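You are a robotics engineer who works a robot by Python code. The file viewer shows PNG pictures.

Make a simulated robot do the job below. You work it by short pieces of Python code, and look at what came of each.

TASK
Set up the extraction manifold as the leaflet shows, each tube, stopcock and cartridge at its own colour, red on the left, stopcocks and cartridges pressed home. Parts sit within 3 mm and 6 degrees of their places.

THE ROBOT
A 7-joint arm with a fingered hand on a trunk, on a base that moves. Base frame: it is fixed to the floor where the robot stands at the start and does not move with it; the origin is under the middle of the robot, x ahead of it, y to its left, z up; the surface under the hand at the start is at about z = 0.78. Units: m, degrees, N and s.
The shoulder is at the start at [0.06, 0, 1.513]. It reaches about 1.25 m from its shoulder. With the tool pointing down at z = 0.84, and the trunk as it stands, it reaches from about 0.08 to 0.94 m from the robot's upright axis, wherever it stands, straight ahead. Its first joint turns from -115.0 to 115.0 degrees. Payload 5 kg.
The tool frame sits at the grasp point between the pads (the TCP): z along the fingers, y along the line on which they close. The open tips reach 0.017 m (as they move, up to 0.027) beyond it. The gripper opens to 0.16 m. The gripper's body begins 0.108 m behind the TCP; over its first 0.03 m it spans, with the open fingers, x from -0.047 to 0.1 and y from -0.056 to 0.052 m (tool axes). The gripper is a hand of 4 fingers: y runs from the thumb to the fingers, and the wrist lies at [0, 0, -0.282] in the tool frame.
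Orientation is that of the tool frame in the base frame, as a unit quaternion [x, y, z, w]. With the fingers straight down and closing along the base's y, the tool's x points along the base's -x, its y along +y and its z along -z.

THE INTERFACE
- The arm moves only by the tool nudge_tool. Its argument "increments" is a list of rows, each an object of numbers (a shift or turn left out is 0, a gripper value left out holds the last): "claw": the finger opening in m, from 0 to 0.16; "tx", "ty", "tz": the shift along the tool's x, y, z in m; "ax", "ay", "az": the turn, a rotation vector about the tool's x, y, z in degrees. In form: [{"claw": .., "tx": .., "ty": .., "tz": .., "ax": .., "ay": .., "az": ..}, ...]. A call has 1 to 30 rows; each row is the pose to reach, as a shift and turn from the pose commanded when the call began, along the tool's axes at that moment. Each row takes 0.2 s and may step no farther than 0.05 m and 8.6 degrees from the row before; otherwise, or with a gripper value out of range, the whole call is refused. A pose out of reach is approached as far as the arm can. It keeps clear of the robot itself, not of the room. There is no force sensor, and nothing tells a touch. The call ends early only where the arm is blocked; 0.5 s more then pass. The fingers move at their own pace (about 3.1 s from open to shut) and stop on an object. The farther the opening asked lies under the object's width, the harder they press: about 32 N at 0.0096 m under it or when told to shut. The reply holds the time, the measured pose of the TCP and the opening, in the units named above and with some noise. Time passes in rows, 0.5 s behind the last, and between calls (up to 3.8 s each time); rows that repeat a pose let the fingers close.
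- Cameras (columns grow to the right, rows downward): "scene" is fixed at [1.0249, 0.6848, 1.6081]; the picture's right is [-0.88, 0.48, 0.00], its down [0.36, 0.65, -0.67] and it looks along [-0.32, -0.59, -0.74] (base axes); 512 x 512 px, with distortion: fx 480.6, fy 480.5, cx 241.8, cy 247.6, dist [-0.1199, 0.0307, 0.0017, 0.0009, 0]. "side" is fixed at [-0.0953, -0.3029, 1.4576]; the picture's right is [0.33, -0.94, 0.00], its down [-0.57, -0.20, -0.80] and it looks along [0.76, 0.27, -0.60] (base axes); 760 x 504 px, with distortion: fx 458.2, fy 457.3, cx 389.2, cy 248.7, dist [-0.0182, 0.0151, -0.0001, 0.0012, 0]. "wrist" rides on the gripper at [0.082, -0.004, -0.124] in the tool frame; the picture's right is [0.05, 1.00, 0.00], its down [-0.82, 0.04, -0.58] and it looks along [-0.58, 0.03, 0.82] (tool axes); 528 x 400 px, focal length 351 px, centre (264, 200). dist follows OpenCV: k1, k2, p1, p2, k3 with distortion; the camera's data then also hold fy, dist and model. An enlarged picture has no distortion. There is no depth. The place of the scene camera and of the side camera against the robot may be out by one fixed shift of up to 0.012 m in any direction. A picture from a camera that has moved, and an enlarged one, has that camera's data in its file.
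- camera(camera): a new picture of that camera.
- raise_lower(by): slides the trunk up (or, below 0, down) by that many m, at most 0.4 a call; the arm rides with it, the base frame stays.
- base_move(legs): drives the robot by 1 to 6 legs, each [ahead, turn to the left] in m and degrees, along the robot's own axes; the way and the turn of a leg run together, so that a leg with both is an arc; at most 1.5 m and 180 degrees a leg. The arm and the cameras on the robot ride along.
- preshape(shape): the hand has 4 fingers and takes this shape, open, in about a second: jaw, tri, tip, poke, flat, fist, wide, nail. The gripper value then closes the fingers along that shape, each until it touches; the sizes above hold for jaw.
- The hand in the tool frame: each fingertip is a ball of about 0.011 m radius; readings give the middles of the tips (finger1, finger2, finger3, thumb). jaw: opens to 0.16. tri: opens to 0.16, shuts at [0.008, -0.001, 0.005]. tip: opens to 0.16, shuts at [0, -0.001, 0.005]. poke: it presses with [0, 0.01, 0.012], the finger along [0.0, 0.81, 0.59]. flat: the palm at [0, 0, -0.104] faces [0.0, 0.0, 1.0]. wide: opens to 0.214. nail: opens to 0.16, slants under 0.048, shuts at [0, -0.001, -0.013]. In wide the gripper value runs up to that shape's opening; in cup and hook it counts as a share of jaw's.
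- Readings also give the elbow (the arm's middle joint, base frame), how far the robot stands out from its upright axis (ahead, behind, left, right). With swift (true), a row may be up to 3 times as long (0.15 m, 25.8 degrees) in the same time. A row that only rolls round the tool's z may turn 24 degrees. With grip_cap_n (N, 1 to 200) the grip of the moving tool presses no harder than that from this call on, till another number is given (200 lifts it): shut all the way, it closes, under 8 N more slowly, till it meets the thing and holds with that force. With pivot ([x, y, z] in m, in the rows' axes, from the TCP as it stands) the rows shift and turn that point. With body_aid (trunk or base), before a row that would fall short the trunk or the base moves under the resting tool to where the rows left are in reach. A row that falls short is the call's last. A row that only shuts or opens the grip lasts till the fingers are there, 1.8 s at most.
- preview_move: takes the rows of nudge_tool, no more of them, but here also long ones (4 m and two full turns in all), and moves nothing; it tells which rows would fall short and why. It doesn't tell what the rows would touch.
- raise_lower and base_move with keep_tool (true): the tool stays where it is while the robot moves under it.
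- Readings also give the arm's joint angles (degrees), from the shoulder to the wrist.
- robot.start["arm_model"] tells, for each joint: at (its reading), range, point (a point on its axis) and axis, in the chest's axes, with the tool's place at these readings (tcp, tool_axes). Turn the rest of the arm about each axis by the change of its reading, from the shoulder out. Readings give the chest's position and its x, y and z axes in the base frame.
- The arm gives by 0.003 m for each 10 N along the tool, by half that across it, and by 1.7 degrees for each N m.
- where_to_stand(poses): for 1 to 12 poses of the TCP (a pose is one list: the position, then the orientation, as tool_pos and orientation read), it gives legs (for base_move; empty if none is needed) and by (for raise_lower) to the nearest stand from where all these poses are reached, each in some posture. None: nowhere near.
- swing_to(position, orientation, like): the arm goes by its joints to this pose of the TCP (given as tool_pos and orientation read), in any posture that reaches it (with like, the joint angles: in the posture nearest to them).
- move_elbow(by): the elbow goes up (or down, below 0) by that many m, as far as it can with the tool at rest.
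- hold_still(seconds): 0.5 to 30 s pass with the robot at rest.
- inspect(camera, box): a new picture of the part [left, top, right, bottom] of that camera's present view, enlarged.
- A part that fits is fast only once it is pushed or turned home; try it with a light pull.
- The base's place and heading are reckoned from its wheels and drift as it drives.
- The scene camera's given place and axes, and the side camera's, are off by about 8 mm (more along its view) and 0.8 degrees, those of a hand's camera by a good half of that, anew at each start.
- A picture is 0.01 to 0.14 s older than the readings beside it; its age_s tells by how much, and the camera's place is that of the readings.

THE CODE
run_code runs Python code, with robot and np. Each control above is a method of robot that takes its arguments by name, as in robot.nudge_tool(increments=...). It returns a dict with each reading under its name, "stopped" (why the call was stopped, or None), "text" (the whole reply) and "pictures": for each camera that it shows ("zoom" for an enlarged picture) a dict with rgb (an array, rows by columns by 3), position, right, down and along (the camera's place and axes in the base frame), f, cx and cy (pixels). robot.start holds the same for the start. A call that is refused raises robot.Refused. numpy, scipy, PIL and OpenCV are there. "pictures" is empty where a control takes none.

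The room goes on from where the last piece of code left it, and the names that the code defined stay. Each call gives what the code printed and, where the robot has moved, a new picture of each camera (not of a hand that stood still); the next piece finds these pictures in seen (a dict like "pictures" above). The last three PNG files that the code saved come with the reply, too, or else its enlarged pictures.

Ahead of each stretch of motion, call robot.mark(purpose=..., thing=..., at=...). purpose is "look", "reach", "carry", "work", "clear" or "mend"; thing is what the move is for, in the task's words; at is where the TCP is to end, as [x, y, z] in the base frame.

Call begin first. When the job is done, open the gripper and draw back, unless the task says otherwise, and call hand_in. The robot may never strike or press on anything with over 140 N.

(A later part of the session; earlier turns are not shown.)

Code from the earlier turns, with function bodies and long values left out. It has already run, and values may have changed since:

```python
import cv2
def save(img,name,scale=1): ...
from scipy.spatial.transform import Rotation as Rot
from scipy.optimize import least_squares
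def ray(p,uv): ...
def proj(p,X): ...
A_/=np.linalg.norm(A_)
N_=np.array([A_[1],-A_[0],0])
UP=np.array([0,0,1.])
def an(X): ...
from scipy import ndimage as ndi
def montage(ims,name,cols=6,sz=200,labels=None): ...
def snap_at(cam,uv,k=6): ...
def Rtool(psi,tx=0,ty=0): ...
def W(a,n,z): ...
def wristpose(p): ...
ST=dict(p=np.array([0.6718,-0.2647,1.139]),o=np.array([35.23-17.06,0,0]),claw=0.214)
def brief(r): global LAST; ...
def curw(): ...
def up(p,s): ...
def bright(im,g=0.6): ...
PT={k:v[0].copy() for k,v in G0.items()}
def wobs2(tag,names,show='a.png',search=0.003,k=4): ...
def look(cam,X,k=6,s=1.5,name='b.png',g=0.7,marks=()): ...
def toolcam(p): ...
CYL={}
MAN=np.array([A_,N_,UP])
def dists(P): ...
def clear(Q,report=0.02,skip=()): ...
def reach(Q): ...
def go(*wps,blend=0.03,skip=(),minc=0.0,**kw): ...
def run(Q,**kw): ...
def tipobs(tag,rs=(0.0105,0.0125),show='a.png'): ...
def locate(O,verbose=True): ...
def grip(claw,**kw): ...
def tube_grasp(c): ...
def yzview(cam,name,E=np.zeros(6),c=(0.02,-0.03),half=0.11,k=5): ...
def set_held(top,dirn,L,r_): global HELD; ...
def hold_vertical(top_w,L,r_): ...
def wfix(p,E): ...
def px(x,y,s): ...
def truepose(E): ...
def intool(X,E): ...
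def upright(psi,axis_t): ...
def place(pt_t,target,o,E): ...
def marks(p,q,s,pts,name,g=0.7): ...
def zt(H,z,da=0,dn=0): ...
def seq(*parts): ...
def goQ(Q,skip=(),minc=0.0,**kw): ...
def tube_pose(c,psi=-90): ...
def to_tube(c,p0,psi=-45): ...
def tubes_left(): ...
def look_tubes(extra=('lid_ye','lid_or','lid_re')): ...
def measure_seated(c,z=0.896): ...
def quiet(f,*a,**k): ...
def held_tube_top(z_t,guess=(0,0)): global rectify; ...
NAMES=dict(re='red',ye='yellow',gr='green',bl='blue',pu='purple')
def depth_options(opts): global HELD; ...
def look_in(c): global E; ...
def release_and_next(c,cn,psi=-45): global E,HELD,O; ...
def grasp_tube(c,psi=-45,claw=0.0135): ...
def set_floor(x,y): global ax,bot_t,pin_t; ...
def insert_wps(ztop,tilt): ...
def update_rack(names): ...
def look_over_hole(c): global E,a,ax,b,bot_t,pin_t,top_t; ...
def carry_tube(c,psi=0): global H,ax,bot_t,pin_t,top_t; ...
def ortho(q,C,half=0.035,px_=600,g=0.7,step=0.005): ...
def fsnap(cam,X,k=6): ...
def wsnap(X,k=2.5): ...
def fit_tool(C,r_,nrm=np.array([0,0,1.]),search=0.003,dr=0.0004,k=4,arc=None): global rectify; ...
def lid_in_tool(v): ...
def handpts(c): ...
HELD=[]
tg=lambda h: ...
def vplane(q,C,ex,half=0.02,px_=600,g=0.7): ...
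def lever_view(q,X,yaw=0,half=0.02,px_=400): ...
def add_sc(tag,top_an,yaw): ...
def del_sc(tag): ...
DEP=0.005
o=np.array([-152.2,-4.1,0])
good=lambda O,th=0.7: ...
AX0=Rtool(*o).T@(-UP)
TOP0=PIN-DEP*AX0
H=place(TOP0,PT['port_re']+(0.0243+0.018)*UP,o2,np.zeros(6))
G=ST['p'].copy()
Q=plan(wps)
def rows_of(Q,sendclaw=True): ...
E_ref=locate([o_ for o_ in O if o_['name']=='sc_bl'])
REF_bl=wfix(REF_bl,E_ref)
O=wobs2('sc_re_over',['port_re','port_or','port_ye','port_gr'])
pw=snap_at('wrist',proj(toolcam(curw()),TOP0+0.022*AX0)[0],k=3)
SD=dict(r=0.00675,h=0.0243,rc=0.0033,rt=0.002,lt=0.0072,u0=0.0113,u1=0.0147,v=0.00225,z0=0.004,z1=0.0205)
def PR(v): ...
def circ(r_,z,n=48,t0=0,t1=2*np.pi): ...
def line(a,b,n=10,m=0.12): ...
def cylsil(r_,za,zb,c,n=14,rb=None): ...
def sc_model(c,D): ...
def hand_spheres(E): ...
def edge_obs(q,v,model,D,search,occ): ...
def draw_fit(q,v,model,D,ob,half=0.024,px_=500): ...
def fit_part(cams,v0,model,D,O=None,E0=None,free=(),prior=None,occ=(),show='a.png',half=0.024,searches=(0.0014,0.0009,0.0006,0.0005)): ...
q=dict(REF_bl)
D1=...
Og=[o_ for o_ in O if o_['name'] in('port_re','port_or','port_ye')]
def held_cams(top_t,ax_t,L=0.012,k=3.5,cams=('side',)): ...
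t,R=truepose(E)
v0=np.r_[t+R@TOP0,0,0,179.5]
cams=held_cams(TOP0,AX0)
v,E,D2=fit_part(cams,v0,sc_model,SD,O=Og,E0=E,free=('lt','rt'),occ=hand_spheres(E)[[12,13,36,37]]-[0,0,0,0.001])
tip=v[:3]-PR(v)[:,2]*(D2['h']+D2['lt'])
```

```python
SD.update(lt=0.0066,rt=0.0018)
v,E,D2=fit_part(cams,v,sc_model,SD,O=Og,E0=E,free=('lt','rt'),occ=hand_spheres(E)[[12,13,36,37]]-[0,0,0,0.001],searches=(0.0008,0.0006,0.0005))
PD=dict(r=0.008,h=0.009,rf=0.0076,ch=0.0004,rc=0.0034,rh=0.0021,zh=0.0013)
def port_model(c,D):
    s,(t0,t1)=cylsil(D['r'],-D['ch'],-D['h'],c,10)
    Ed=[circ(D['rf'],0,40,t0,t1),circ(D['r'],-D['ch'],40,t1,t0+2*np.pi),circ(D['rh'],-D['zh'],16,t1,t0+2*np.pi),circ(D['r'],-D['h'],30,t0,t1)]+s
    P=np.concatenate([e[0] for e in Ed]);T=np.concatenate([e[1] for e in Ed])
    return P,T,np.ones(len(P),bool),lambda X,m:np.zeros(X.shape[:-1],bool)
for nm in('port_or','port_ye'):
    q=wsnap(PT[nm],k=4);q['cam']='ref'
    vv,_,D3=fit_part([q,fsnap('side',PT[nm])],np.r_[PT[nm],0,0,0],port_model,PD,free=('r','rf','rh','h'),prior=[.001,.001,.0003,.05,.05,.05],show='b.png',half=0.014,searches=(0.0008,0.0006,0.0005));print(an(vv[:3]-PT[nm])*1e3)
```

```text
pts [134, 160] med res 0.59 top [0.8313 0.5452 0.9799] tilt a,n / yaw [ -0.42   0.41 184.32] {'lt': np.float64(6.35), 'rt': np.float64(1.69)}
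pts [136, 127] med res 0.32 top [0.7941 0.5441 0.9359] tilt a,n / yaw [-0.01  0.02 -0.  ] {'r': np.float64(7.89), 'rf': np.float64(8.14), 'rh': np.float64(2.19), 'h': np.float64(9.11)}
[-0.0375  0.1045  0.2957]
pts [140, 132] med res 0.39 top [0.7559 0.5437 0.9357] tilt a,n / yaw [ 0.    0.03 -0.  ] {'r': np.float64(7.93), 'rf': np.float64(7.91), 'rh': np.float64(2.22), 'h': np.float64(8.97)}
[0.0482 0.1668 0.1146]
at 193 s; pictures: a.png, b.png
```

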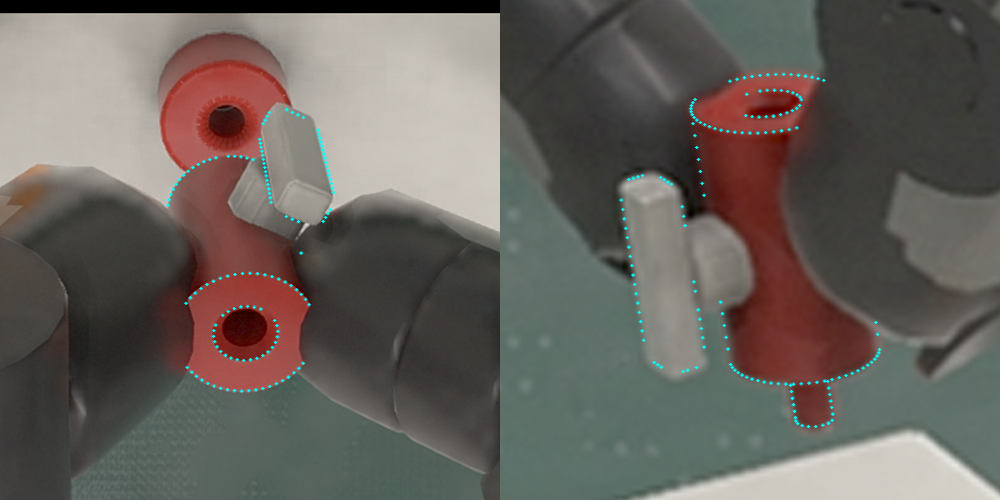

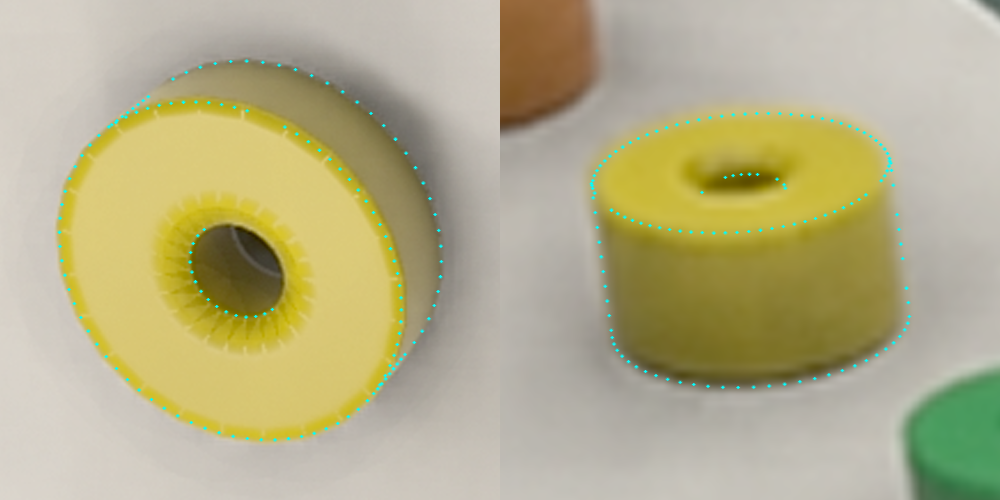

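```python
SD.update(lt=0.0064,rt=0.00175);YAWF=180-0.54
def part_in_tool(v,E):
    t,R=truepose(E);return R.T@(v[:3]-t),R.T@PR(v)
def hand_for(top_t,Rp_t,top_w,Rp_w,E,o0=None):
    Rt=Rp_w@Rp_t.T;Rc=Rot.from_rotvec(-E[3:]).as_matrix()@Rt
    s=least_squares(lambda o_:Rot.from_matrix(Rtool(*o_)@Rc.T).as_rotvec(),ST['o'] if o0 is None else o0)
    return top_w-Rt@top_t-E[:3],s.x
RF=PR([0,0,0,0,0,YAWF])
top_t,Rp_t=part_in_tool(v,E);SEAT=PT['port_re']+0.024*UP
P1,o1=hand_for(top_t,Rp_t,SEAT+0.0085*UP,RF,E);print(an(P1-ST['p'])*1e3,o1)
r=go(dict(p=P1,o=o1,v=0.006),skip=('port_re',))
def measure_sc(ports,top_t,Rp_t,show='a.png',cams_=('side',)):
    global E,O
    O=good(quiet(wobs2,'x',ports,show=None),0.55);E=locate(O);t,R=truepose(E);Rw=R@Rp_t
    s=least_squares(lambda x:Rot.from_matrix(PR(np.r_[0,0,0,x])@Rw.T).as_rotvec(),[0,0,180]);v0=np.r_[t+R@top_t,s.x]
    v,E,_=fit_part(held_cams(top_t,-Rp_t[:,2],cams=cams_),v0,sc_model,SD,O=O,E0=E,occ=hand_spheres(E)[[12,13,36,37]]-[0,0,0,0.001],show=show,searches=(0.0012,0.0008,0.0006,0.0005))
    print([o_['name'] for o_ in O],'E',np.round(an(E[:3])*1e3,2),np.round(np.degrees(an(E[3:])),2),'top in tool',np.round(intool(v[:3],E)*1e3,2))
    return v
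v=measure_sc(['port_or','port_ye','port_gr'],top_t,Rp_t)
tipof=lambda v:v[:3]-PR(v)[:,2]*(SD['h']+SD['lt']);print('tip - port',an(tipof(v)-PT['port_re'])*1e3)
```

```text
[  0.766   -0.9199 -11.7212] [24.5152 -3.9097  0.5599]
3 rows; every row is in reach ; {'tank': (np.float64(-0.6), 3, 61), 'port_or': (np.float64(17.9), 3, 36)}
Traceback (most recent call last):
  File "code108", line 11, in <module>
    r=go(dict(p=P1,o=o1,v=0.006),skip=('port_re',))
  File "code48", line 53, in go
    if not ok or any(v[0]<minc*1e3 for v in c.values()): raise RuntimeError('check failed, nothing moved')
                                                         ^^^^^^^^^^^^^^^^^^^^^^^^^^^^^^^^^^^^^^^^^^^^^^^^^
RuntimeError: check failed, nothing moved
at 193 s; pictures: scene, wrist, side
```

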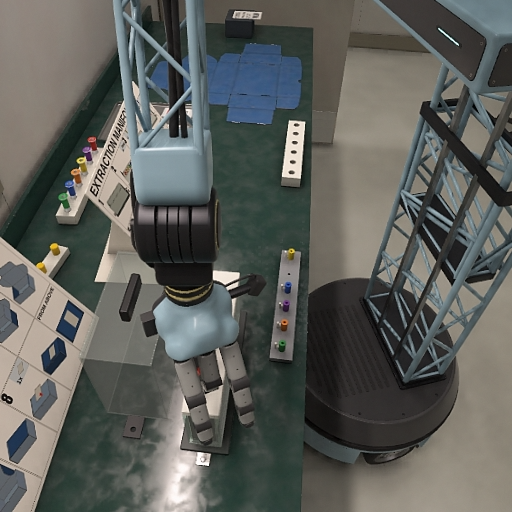

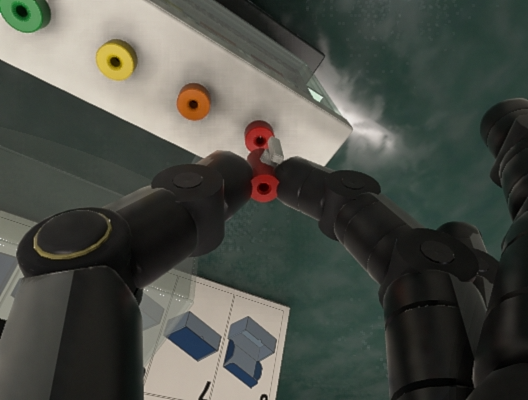

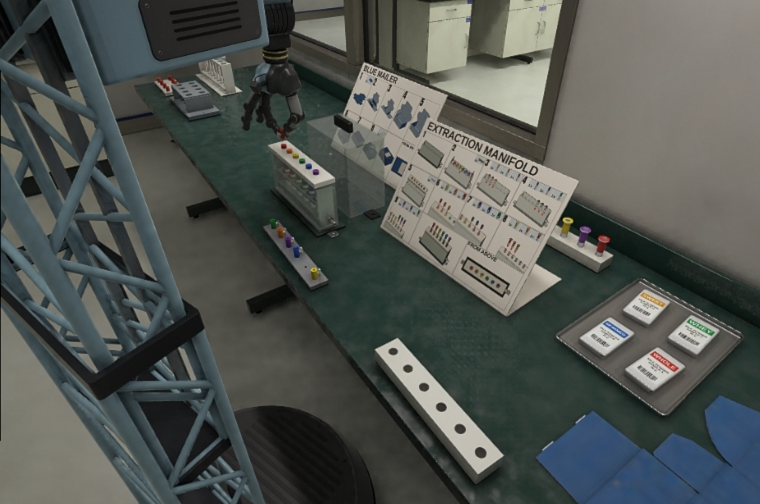

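```python
def held_sc(top_t,Rp_t):
    global HELD
    HELD=[np.r_[top_t+Rp_t@np.array(p_),r_] for p_,r_ in[([0,0,-.006],.0068),([0,0,-.012],.0068),([0,0,-.018],.0068),([0,0,-.0286],.0018),([.0127,0,-.007],.003),([.0127,0,-.0125],.003),([.0127,0,-.0185],.003)]]
held_sc(top_t,Rp_t)
r=go(dict(p=P1,o=o1,v=0.006),skip=('port_re',))
def measure_sc(ports,top_t,Rp_t,show='a.png',cams_=('side',)):
    global E,O
    O=good(quiet(wobs2,'x',ports,show=None),0.55);E=locate(O);t,R=truepose(E);Rw=R@Rp_t
    s=least_squares(lambda x:Rot.from_matrix(PR(np.r_[0,0,0,x])@Rw.T).as_rotvec(),[0,0,180]);v0=np.r_[t+R@top_t,s.x]
    v,E,_=fit_part(held_cams(top_t,-Rp_t[:,2],cams=cams_),v0,sc_model,SD,O=O,E0=E,occ=hand_spheres(E)[[12,13,36,37]]-[0,0,0,0.001],show=show,searches=(0.0012,0.0008,0.0006,0.0005))
    print([o_['name'] for o_ in O],'E',np.round(an(E[:3])*1e3,2),np.round(np.degrees(an(E[3:])),2),'top in tool',np.round(intool(v[:3],E)*1e3,2))
    return v
v=measure_sc(['port_or','port_ye','port_gr'],top_t,Rp_t)
tipof=lambda v:v[:3]-PR(v)[:,2]*(SD['h']+SD['lt']);print('tip - port',an(tipof(v)-PT['port_re'])*1e3)
```

```text
3 rows; every row is in reach ; {'tank': (np.float64(8.9), 3, 58), 'port_or': (np.float64(17.9), 3, 36)}
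t 194.1 stop None an [0.8331 0.5429 0.9657] err mm [ 0.1 -0.4 -0.5] rot err [-0.03  0.09 -0.08] w 0.0087 J [-18.9, 65.5, 17.1, 105.3, -52.3, 14.7, -19.0] chest z 1.5088
  tips [[0.0297, 0.0957, 0.0044], [-0.0003, 0.0132, 0.0054], [-0.0299, 0.0947, 0.0034], [0.0006, -0.0162, 0.0042]]
true-cmd [-0.48 -0.18  0.14] [-0.09  0.02 -0.06] max res mm 0.08
pts [132, 157] med res 0.55 top [0.8327 0.5431 0.9666] tilt a,n / yaw [ -0.02  -0.5  179.31] {}
['port_or', 'port_ye'] E [-0.49 -0.24  0.13] [-0.14 -0.   -0.05] top in tool [-0.19  0.17 -0.23]
tip - port [ 0.3638 -1.1112  0.4763]
at 194 s; pictures: scene, wrist, side, a.png
```

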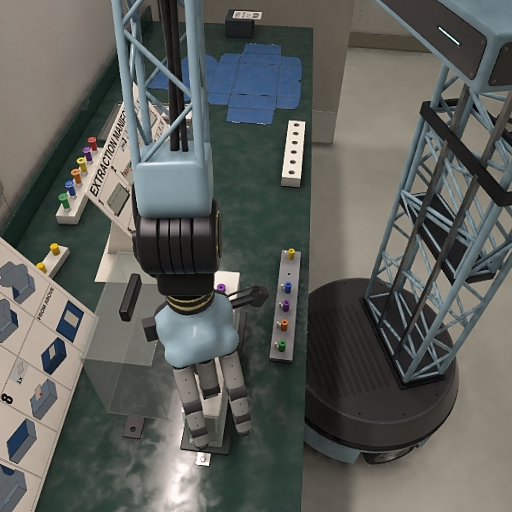

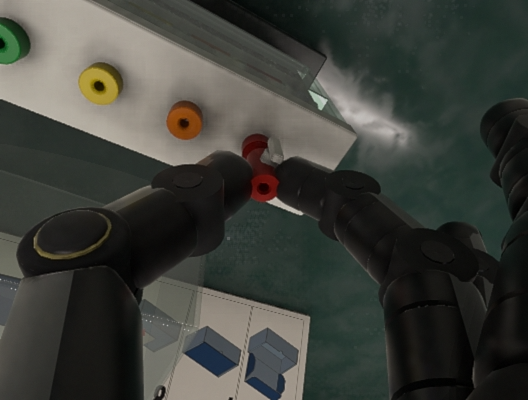

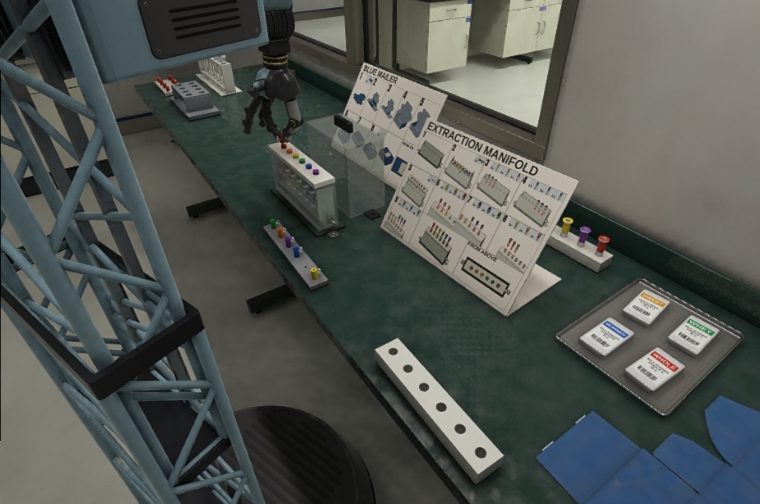

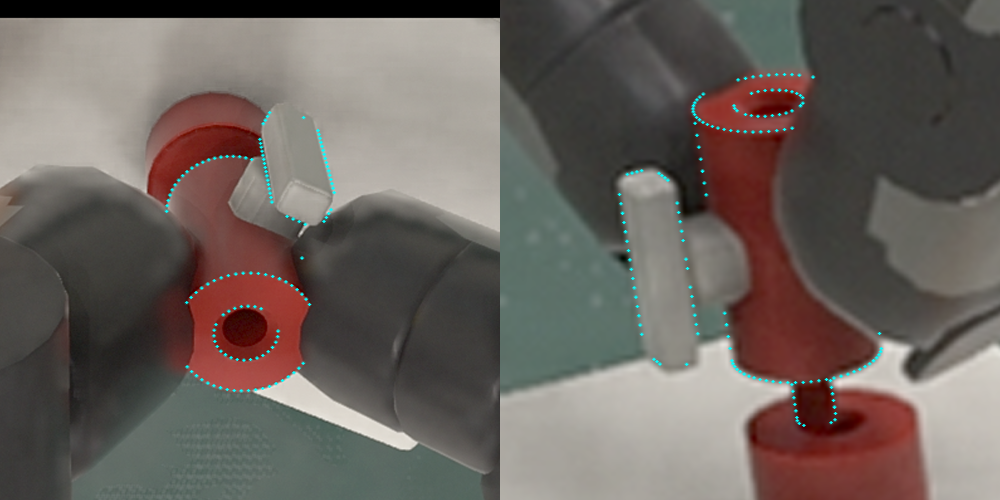

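```python
top_t,Rp_t=part_in_tool(v,E)
P2,o2=hand_for(top_t,Rp_t,SEAT,RF,E);print(an(P2-ST['p'])*1e3,o2)
robot.mark(purpose='work',thing='press red stopcock home',at=(P2-0.003*UP).tolist())
Q=np.array([np.r_[P2+d*UP,o2,0.0] for d in(0.0062,0.004,0.0015,-0.001)])
r=goQ(Q,skip=('port_re',))
v=measure_sc(['port_or','port_ye','port_gr'],top_t,Rp_t);print('top - seat',an(v[:3]-SEAT)*1e3)
```

```text
[-0.6254  1.1215 -6.877 ] [24.6706 -4.3697  0.3708]
4 rows; every row is in reach ; {'tank': (1.0, 4.0, 58.0), 'port_or': (11.3, 4.0, 36.0)}
t 195.1 stop None an [0.8323 0.5444 0.9598] err mm [-0.1 -0.   1.5] rot err [ 0.02 -0.05 -0.23] w 0.0088 J [-18.9, 66.1, 16.7, 105.0, -52.5, 13.8, -19.0] chest z 1.5088
  tips [[0.0297, 0.0957, 0.0044], [-0.0003, 0.0132, 0.0054], [-0.0299, 0.0947, 0.0034], [0.0006, -0.0162, 0.0042]]
true-cmd [-0.18  0.35  1.45] [-0.01  0.03 -0.13] max res mm 0.12
pts [132, 135] med res 0.51 top [0.8326 0.5447 0.9608] tilt a,n / yaw [  0.55  -0.64 179.38] {}
['port_or', 'port_ye'] E [-0.11  0.01  2.23] [-0.02  0.01 -0.19] top in tool [-0.39  0.26 -0.26]
top - seat [0.5384 0.3949 1.1232]
at 195 s; pictures: scene, wrist, side, a.png
```

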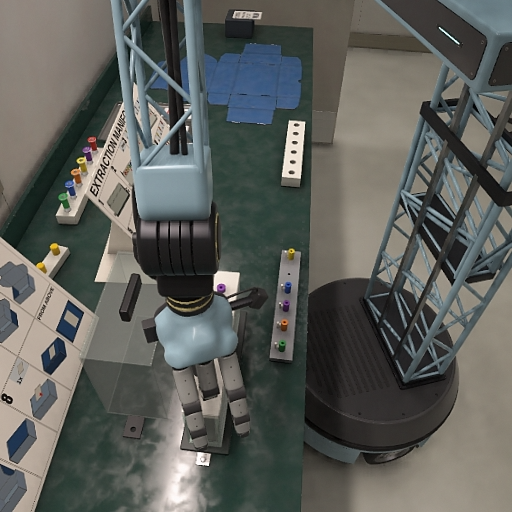

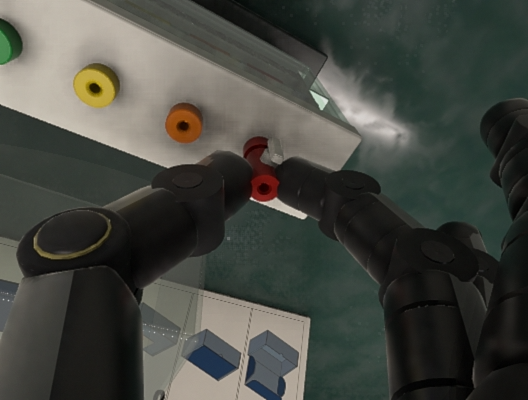

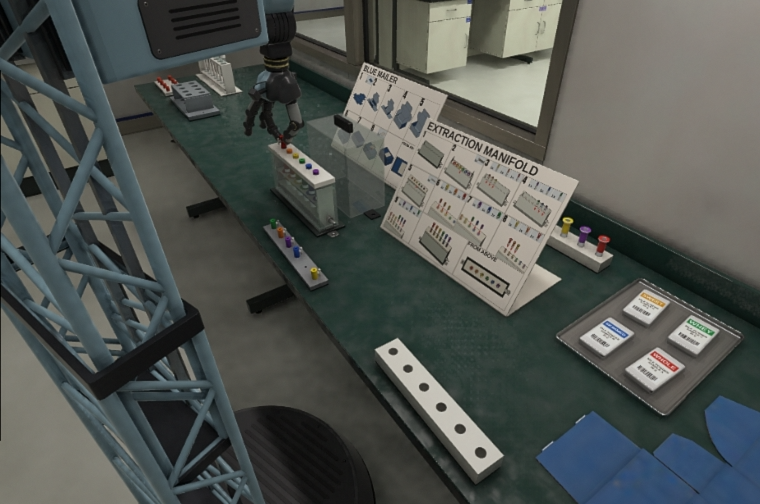

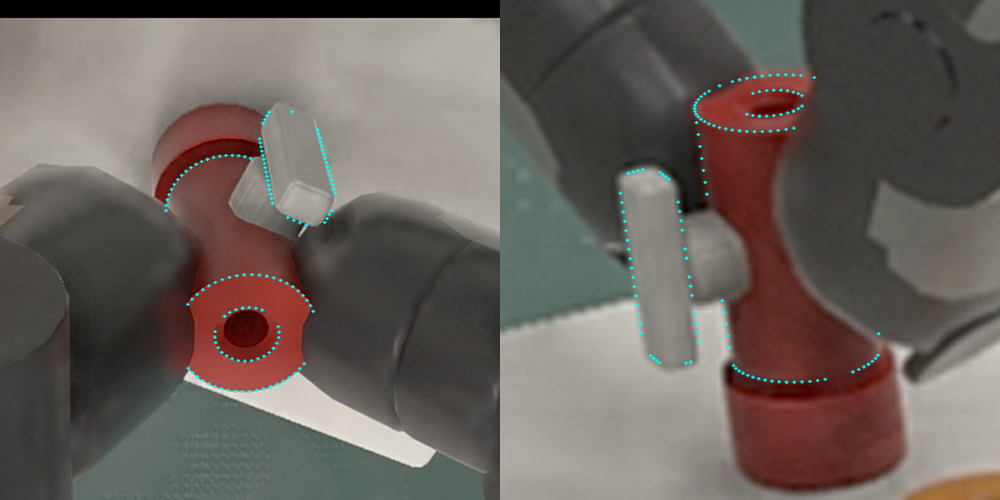

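```python
Q=np.array([np.r_[P2+d*UP,o2,0.0] for d in(-0.003,-0.005)])
r=goQ(Q,skip=('port_re','tank'))
v=measure_sc(['port_or','port_ye','port_gr'],top_t,Rp_t);print('top - seat',an(v[:3]-SEAT)*1e3)
```

```text
2 rows; every row is in reach ; {'port_or': (8.4, 2.0, 36.0)}
t 195.8 stop None an [0.8322 0.5447 0.9587] err mm [-0.1  0.3  4.4] rot err [-0.02  0.11 -0.24] w 0.0088 J [-19.1, 66.3, 16.5, 104.9, -52.6, 13.6, -19.0] chest z 1.5082
  tips [[0.0297, 0.0957, 0.0044], [-0.0003, 0.0132, 0.0054], [-0.0299, 0.0947, 0.0034], [-0.0002, -0.0155, 0.0037]]
true-cmd [-0.61  0.27  3.64] [-0.1   0.1  -0.12] max res mm 0.13
pts [135, 111] med res 0.80 top [0.8321 0.5444 0.9594] tilt a,n / yaw [  1.59  -3.34 177.88] {}
['port_or', 'port_ye'] E [-0.61  0.17  3.67] [-0.08  0.04 -0.15] top in tool [ 0.04  0.49 -1.42]
top - seat [-0.0057  0.1132 -0.2495]
at 196 s; pictures: scene, wrist, side, a.png
```

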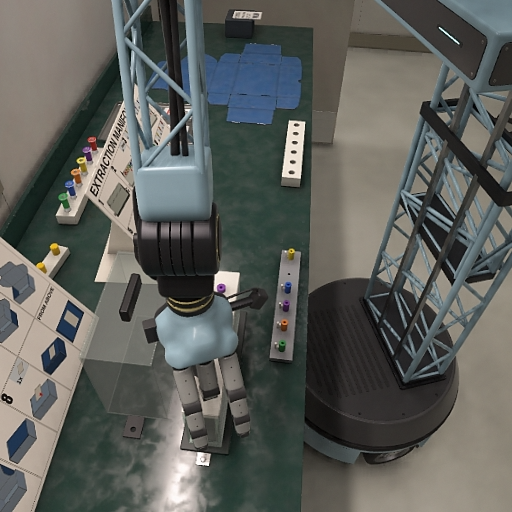

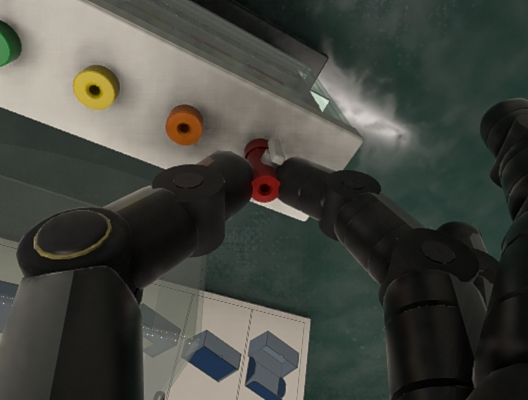

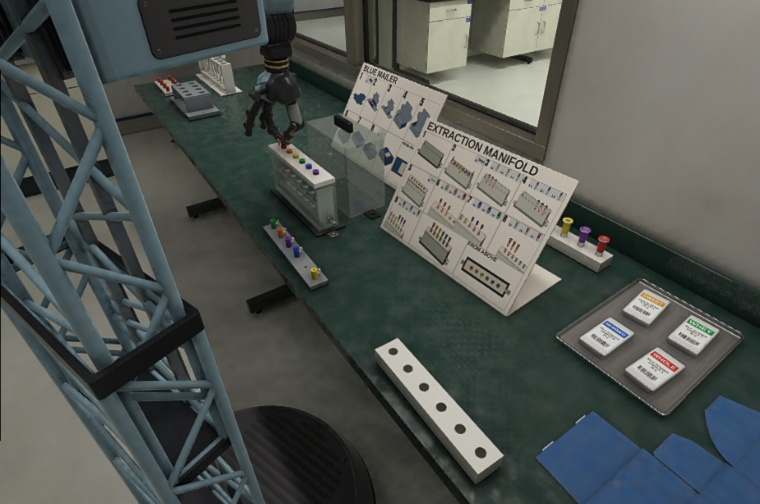

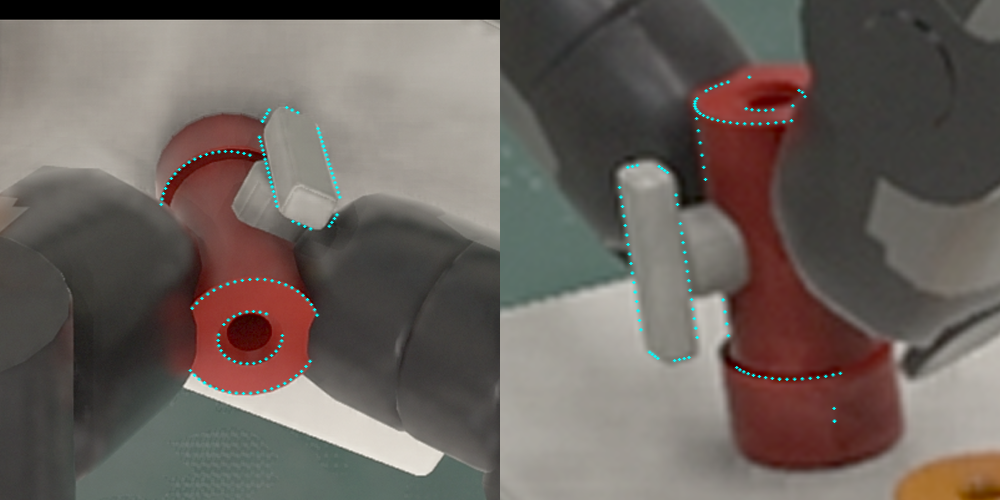

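```python
pA=fsnap('side',SEAT-0.015*UP)
robot.mark(purpose='work',thing='light pull on red stopcock',at=(P2+0.0012*UP).tolist())
Q=np.array([np.r_[P2+d*UP,o2,0.0] for d in(-0.0015,0.0012)])
r=goQ(Q,skip=('port_re','tank'))
pB=fsnap('side',SEAT-0.015*UP)
def crop(q,X,half=0.03,px_=600):
    c=proj(q,X)[0];s=px_/(2*half*q['f']/np.linalg.norm(q['position']-X));M=np.array([[s,0,px_/2-s*c[0]],[0,s,px_/2-s*c[1]]]);return cv2.warpAffine(bright(q['rgb']),M,(px_,px_),flags=cv2.INTER_CUBIC)
ims=[crop(q,SEAT-0.02*UP) for q in(pA,pB)]
for im in ims:
    for y in range(0,600,30): cv2.line(im,(0,y),(600,y),(0,255,0),1) if y%60==0 else None
montage(ims,'b.png',cols=2,sz=600)
v=measure_sc(['port_or','port_ye','port_gr'],top_t,Rp_t);print('top - seat',an(v[:3]-SEAT)*1e3)
```

```text
2 rows; every row is in reach ; {'port_or': (9.2, 1.0, 36.0)}
t 196.3 stop None an [0.8321 0.544  0.9599] err mm [-0.2 -0.4 -0.6] rot err [ 0.02 -0.05 -0.23] w 0.0088 J [-19.0, 66.1, 16.5, 105.1, -52.5, 13.7, -19.0] chest z 1.5075
  tips [[0.0297, 0.0957, 0.0044], [-0.0003, 0.0132, 0.0054], [-0.0299, 0.0947, 0.0034], [-0.0002, -0.0155, 0.0037]]
true-cmd [-0.52 -0.22 -0.72] [-0.03  0.02 -0.12] max res mm 0.09
pts [129, 124] med res 0.78 top [0.8324 0.5444 0.9594] tilt a,n / yaw [  1.38  -3.86 176.74] {}
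['port_or', 'port_ye'] E [-0.58 -0.06 -1.38] [-0.04 -0.02 -0.11] top in tool [-0.28  0.52 -0.21]
top - seat [ 0.2708  0.1182 -0.3099]
at 196 s; pictures: scene, wrist, side, b.png, a.png
```

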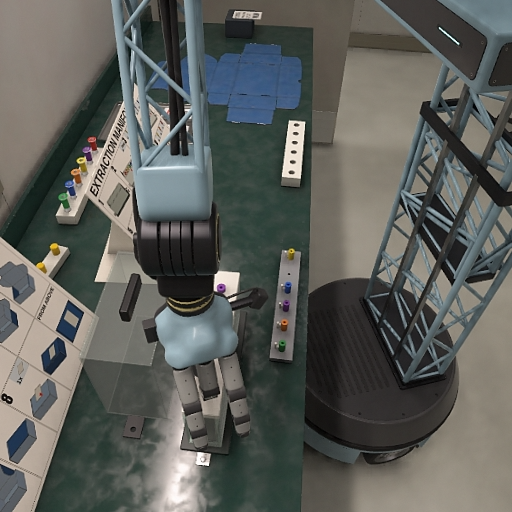

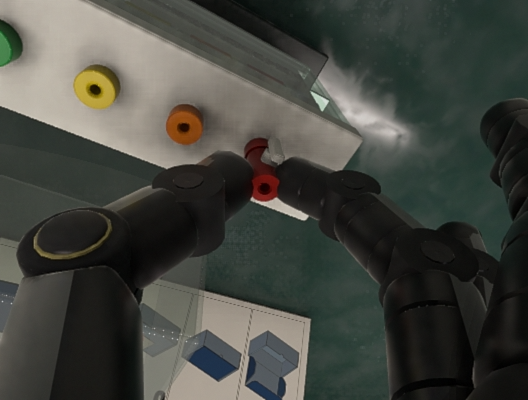

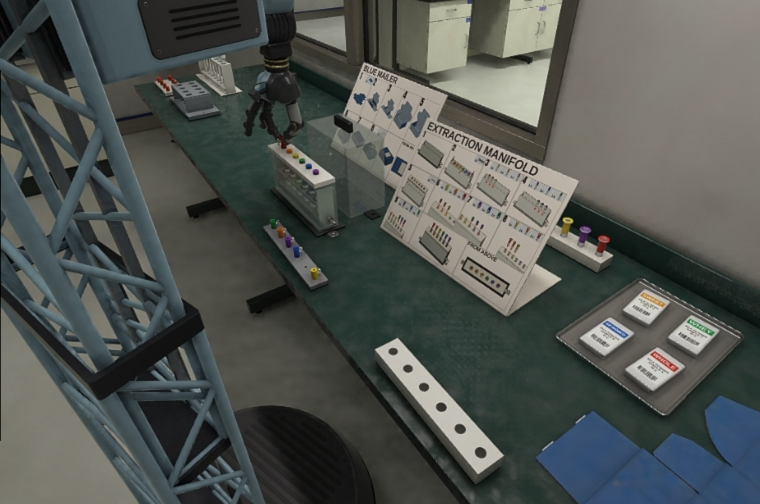

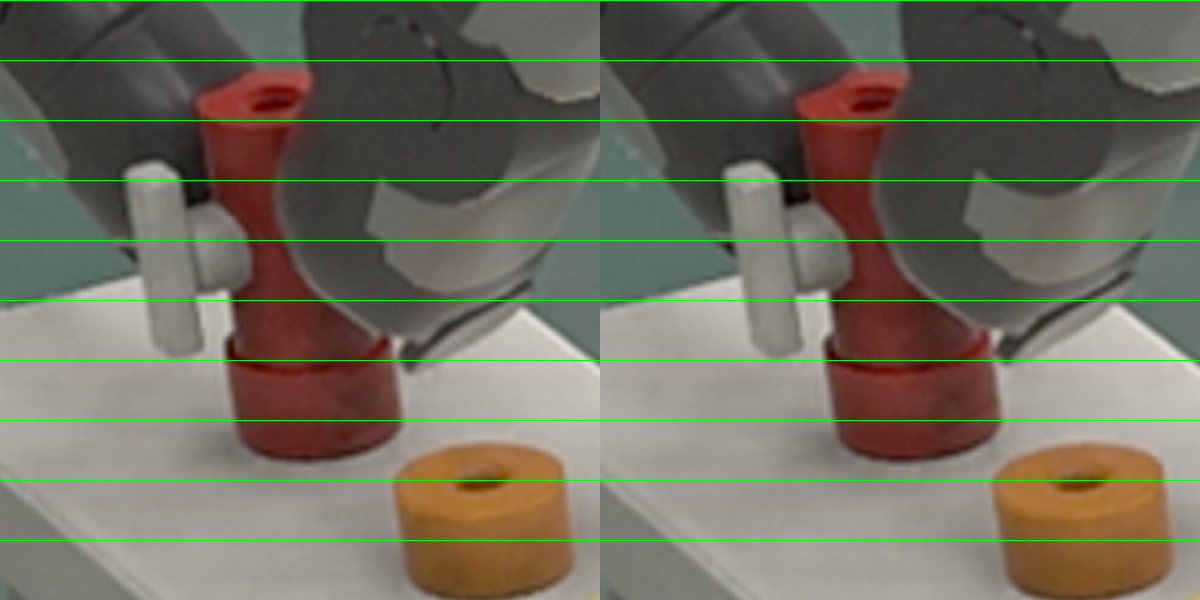

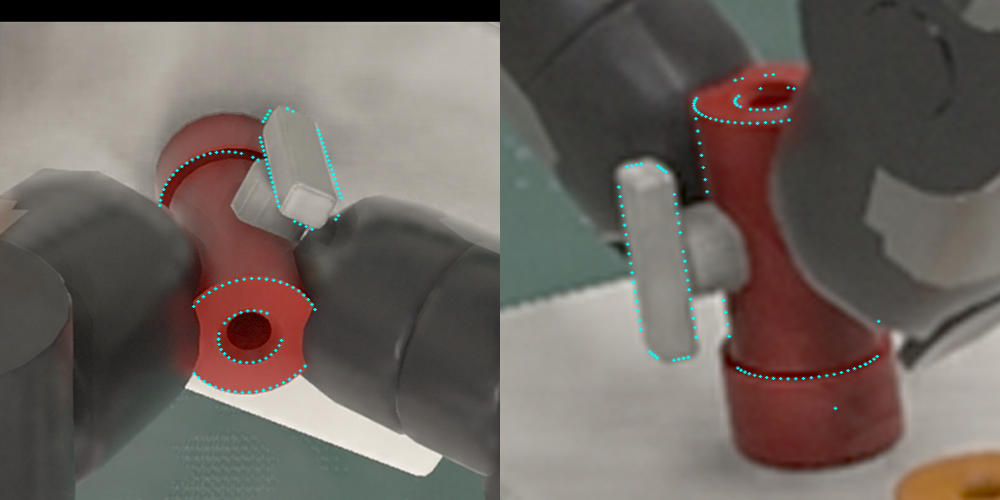

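```python
t,R=truepose(E);ims=[]
for cam in('scene','side'):
    X=t+R@np.array([.08,0,-.13]);q=fsnap(cam,X,k=5);im=bright(up(q,1.5),.55).copy()
    bx=np.array([[x,y,z] for x in(.06,.1) for y in(-.025,.025) for z in(-.108,-.15)]);uv=(proj(q,t+bx@R.T)+.5)*1.5-.5
    for i in range(8):
        for j in range(i):
            if bin(i^j).count('1')==1: cv2.line(im,tuple(uv[i].round().astype(int).tolist()),tuple(uv[j].round().astype(int).tolist()),(0,255,0) if not(i&1 or j&1) else (255,255,0),1,cv2.LINE_AA)
    save(im,'a.png' if cam=='scene' else 'b.png')
```

```text
at 196 s; pictures: a.png, b.png
```

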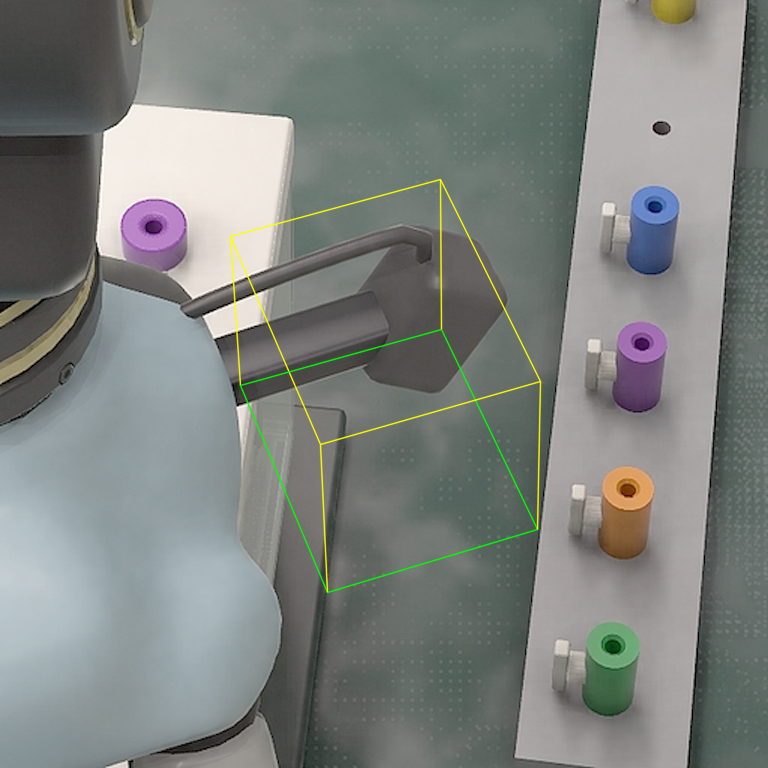

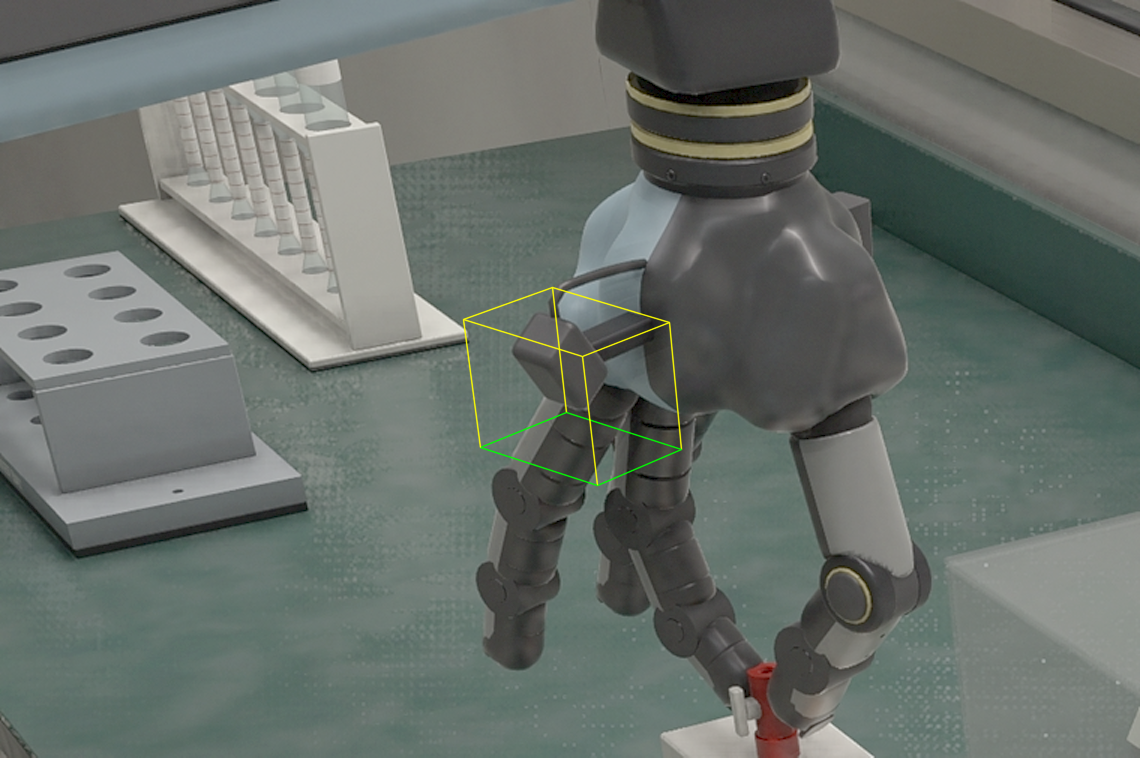

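```python
_hp0=handpts
def handpts(c):
    S=_hp0(c);S[52]=[.088,-.004,-.133,.018];return S
print(_hp0(0.02)[50:55])
PIN2=np.array([0,-0.0001,0.0049]);RES={}
def release_and_fetch(done,nxt,psi=-152.2,dry=False,mid=None):
    global HELD,G,o
    HELD=[];add_sc('on_'+done,an(PT['port_'+done])+[0,0,0.024],YAWF);P0=ST['p'].copy();o0=ST['o'].copy()
    o=np.array([psi,-4.1,0]);G=place(PIN2,PT['sc_'+nxt]-DEP*UP,o,np.zeros(6));g=an(G);p0=an(P0)
    m1=W(p0[0]*0.6+g[0]*0.4,0.465,0.995) if mid is None else mid
    Q=seq([np.r_[P0,o0,0.021]],dict(wps=[dict(p=P0+0.032*UP,v=0.016,b=0.012,claw=0.026),dict(p=m1,o=[-55,-4.1,0],b=0.05),dict(p=W(g[0],g[1],0.955),o=[psi+18,-4.1,0],b=0.05),dict(p=G+0.05*UP,o=o,b=0.01),dict(p=G+0.012*UP,v=0.012)]))
    print(len(Q),reach(Q),{k:tuple(map(float,x)) for k,x in clear(Q[1:],report=0.012).items()})
    return Q
Q=release_and_fetch('re','or');print(np.round(np.c_[Q[:,:3]@MAN.T,Q[:,3],Q[:,6]],3))
```

```text
[[ 0.025 -0.03  -0.13   0.028]
 [ 0.025  0.03  -0.13   0.028]
 [ 0.085  0.    -0.125  0.022]
 [ 0.     0.    -0.2    0.05 ]
 [ 0.     0.    -0.282  0.062]]
28 (True, 'every row is in reach') {'sc_or': (7.0, 27.0, 12.0), 'sc_gr': (10.6, 27.0, 36.0), 'port_re': (12.0, 1.0, 36.0), 'sc_or_lv': (9.9, 27.0, 12.0), 'sc_or_hub': (11.7, 27.0, 12.0), 'on_re': (-2.1, 1.0, 36.0), 'on_re_lv': (2.4, 1.0, 12.0), 'on_re_hub': (1.6, 1.0, 12.0)}
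[[   0.832    0.544    0.961   24.671    0.021]
 [   0.832    0.544    0.969   24.671    0.022]
 [   0.832    0.544    0.985   24.343    0.025]
 [   0.824    0.536    0.993   16.587    0.026]
 [   0.815    0.528    0.993    8.288    0.026]
 [   0.807    0.52     0.993   -0.012    0.026]
 [   0.798    0.512    0.994   -8.311    0.026]
 [   0.79     0.503    0.994  -16.61     0.026]
 [   0.781    0.495    0.994  -24.909    0.026]
 [   0.772    0.487    0.994  -33.208    0.026]
 [   0.762    0.48     0.993  -41.507    0.026]
 [   0.752    0.473    0.992  -49.806    0.026]
 [   0.742    0.466    0.99   -58.106    0.026]
 [   0.731    0.46     0.988  -66.405    0.026]
 [   0.719    0.455    0.985  -74.704    0.026]
 [   0.706    0.45     0.981  -83.003    0.026]
 [   0.693    0.445    0.977  -91.302    0.026]
 [   0.68     0.441    0.972  -99.602    0.026]
 [   0.668    0.436    0.968 -107.901    0.026]
 [   0.655    0.432    0.962 -116.2      0.026]
 [   0.644    0.428    0.954 -124.499    0.026]
 [   0.634    0.424    0.942 -132.799    0.026]
 [   0.627    0.422    0.92  -141.098    0.026]
 [   0.626    0.422    0.881 -149.397    0.026]
 [   0.626    0.422    0.86  -152.178    0.026]
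 [   0.626    0.422    0.848 -152.2      0.026]
 [   0.626    0.422    0.836 -152.2      0.026]
 [   0.626    0.422    0.83  -152.2      0.026]]
at 196 s; pictures: scene, wrist, side
```

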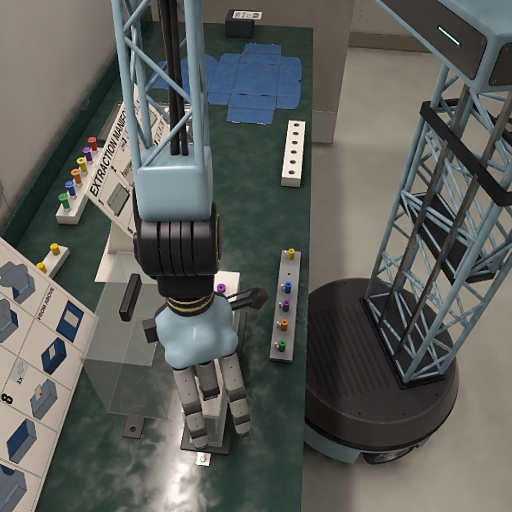

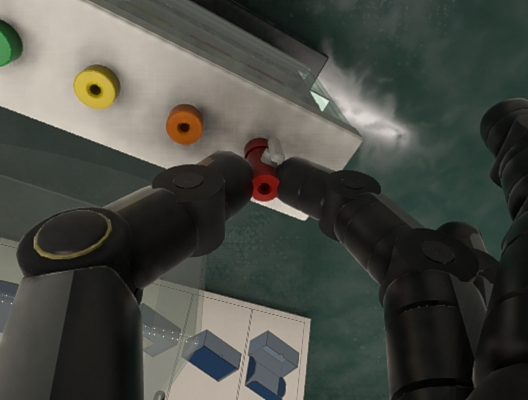

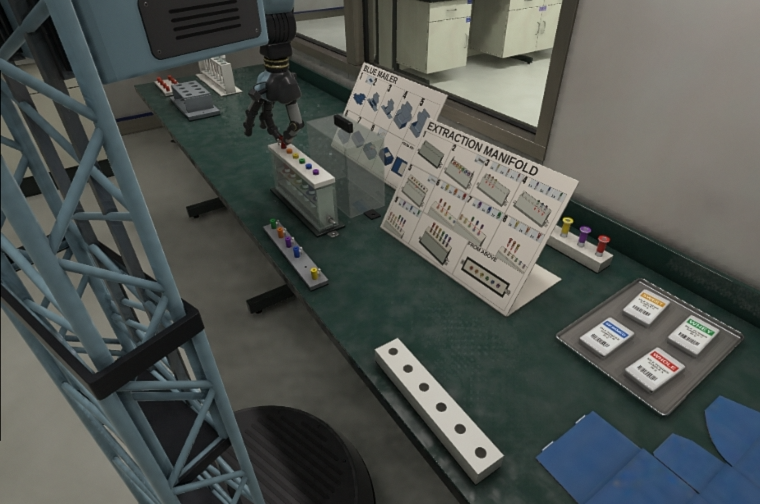

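```python
def do_fetch(Q,done,nxt,kind='stopcock'):
    robot.mark(purpose='clear',thing=NAMES[done]+' '+kind,at=ST['p'].tolist());run(Q[:1])
    robot.mark(purpose='reach',thing=NAMES[nxt]+' '+kind,at=G.tolist());run(Q[1:])
print(NAMES)
do_fetch(Q,'re','or')
O=good(wobs2('h',['sc_or','sc_gr','sc_pu','sc_bl']));E=locate(O)
def check_on(c,show='b.png',cams_=('side','scene')):
    v0=np.r_[PT['port_'+c]+0.024*UP,0,0,YAWF]
    v,_,_=fit_part([fsnap(k,v0[:3]-0.012*UP) for k in cams_],v0,sc_model,dict(SD,lt=1e-5),show=show,searches=(0.0009,0.0007,0.0005),prior=[.001,.001,.001,1,1,5]);print(c,'top - seat',np.round(an(v[:3]-v0[:3])*1e3,2),'yaw err %.1f'%(v[5]-YAWF));RES[c]=v;return v
check_on('re');
```

```text
{'re': 'red', 'ye': 'yellow', 'gr': 'green', 'bl': 'blue', 'pu': 'purple', 'or': 'orange'}
t 197.9 stop None an [0.8324 0.5437 0.9609] err mm [ 0.  -0.7  0.4] rot err [-0.02  0.11 -0.24] w 0.0214 J [-19.0, 66.0, 16.6, 105.2, -52.5, 13.7, -19.0] chest z 1.5078
  tips [[0.0294, 0.1217, -0.0138], [0.0004, 0.0211, 0.0063], [-0.0305, 0.124, -0.0143], [-0.0007, -0.0233, 0.0042]]
t 203.8 stop None an [0.6256 0.4193 0.8291] err mm [-0.9 -2.4 -0.5] rot err [0.33 0.16 0.08] w 0.0251 J [-24.0, 79.9, 7.7, 121.5, 29.9, -23.1, 77.9] chest z 1.5073
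  tips [[0.0297, 0.1244, -0.0152], [0.0008, 0.0228, 0.0064], [-0.0306, 0.1253, -0.0152], [-0.0003, -0.0264, 0.0042]]
sc_or [0.54 0.21 0.  ] 6.73 0.96
sc_gr [0.34 0.33 0.  ] 6.73 0.96
sc_pu [0.73 0.09 0.  ] 6.7 0.49
sc_bl [ 3.11 -2.31  0.  ] 6.62 0.39
true-cmd [ 0.18 -0.62 -0.35] [0.14 0.11 0.05] max res mm 0.07
pts [179, 179] med res 0.46 top [0.8323 0.5442 0.9599] tilt a,n / yaw [ -0.21   1.77 179.45] {}
re top - seat [ 0.17 -0.09  0.24] yaw err -0.0
at 204 s; pictures: scene, wrist, side, a.png, b.png
```

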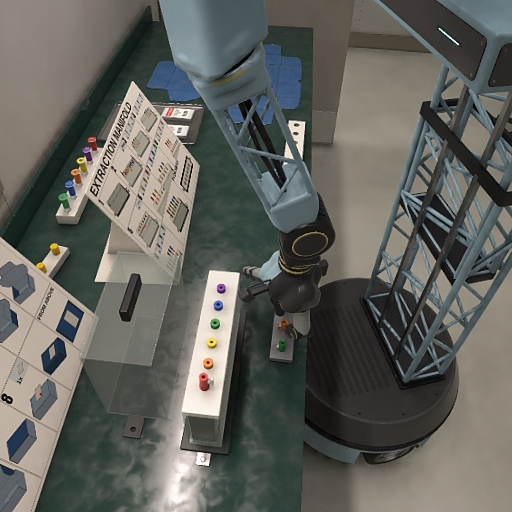

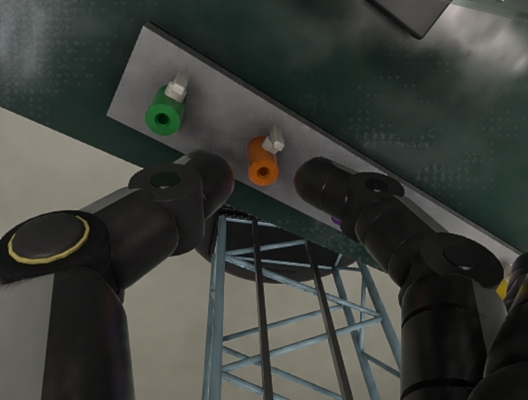

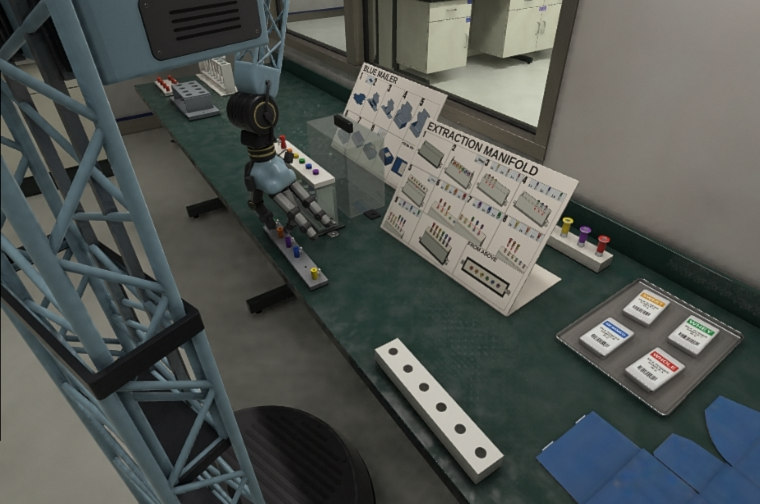

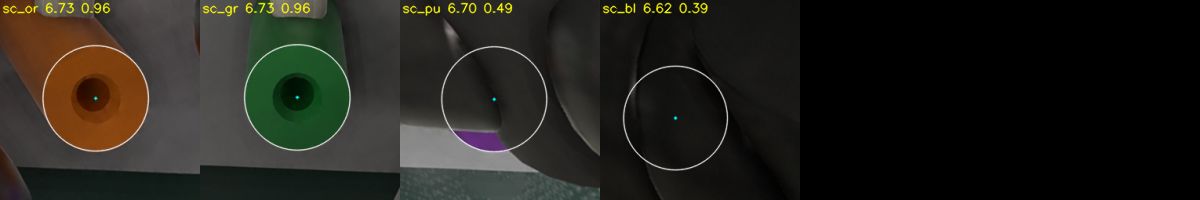

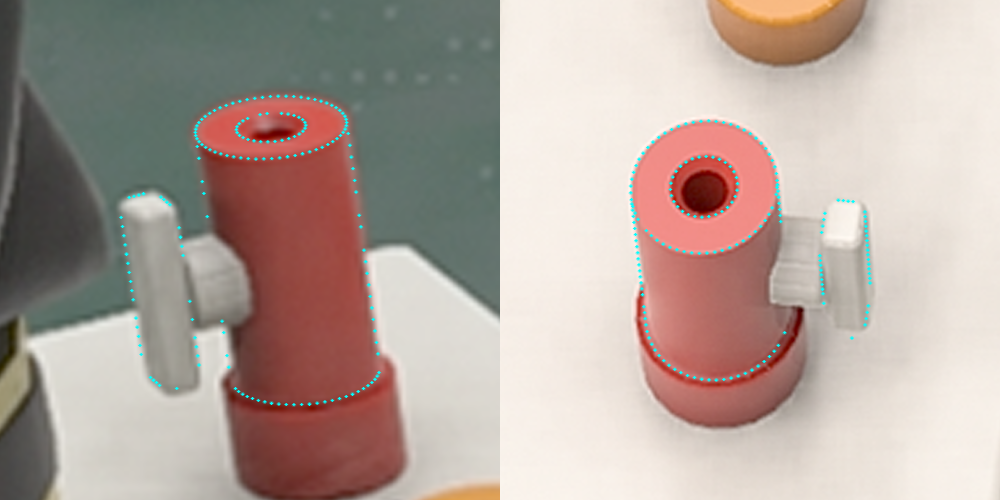

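```python
def pinch_sc(c,Ef=0.7):
    global G
    G=place(PIN2,PT['sc_'+c]-DEP*UP,o,E*Ef)
    Q=seq(dict(wps=[dict(p=G,v=0.008,claw=0.022)]),[np.r_[G,o,0.0]])
    r=goQ(Q,skip=('sc_'+c,'sc_'+c+'_hub')+tuple(k for k in CYL if k.startswith('sc_') and False),grip_cap_n=8,minc=-0.003)
    save(bright(snap_at('wrist',proj(wfix(curw(),E),PT['sc_'+c])[0],k=3)['rgb']),'b.png',1.5)
    look('side',PT['sc_'+c]-0.04*A_,name='c.png')
pinch_sc('or')
```

```text
4 rows; every row is in reach ; {'table': (18.1, 3.0, 36.0), 'scholder': (7.1, 3.0, 36.0), 'tank': (12.8, 3.0, 52.0), 'sc_gr': (7.1, 3.0, 38.0), 'sc_bl': (3.4, 4.0, 1.0), 'sc_pu': (9.9, 3.0, 14.0), 'sc_or_lv': (0.7, 4.0, 12.0), 'sc_gr_hub': (16.8, 3.0, 37.0), 'sc_bl_lv': (-3.7, 4.0, 0.0), 'sc_bl_hub': (1.7, 4.0, 0.0), 'sc_pu_lv': (10.3, 3.0, 15.0), 'sc_pu_hub': (12.6, 3.0, 14.0)}
Traceback (most recent call last):
  File "code116", line 8, in <module>
    pinch_sc('or')
    ~~~~~~~~^^^^^^
  File "code116", line 5, in pinch_sc
    r=goQ(Q,skip=('sc_'+c,'sc_'+c+'_hub')+tuple(k for k in CYL if k.startswith('sc_') and False),grip_cap_n=8,minc=-0.003)
  File "code60", line 13, in goQ
    if not ok or any(v[0]<minc*1e3 for v in c.values()): raise RuntimeError('check failed, nothing moved')
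                                                         ^^^^^^^^^^^^^^^^^^^^^^^^^^^^^^^^^^^^^^^^^^^^^^^^^
RuntimeError: check failed, nothing moved
at 204 s; pictures: scene, wrist, side
```

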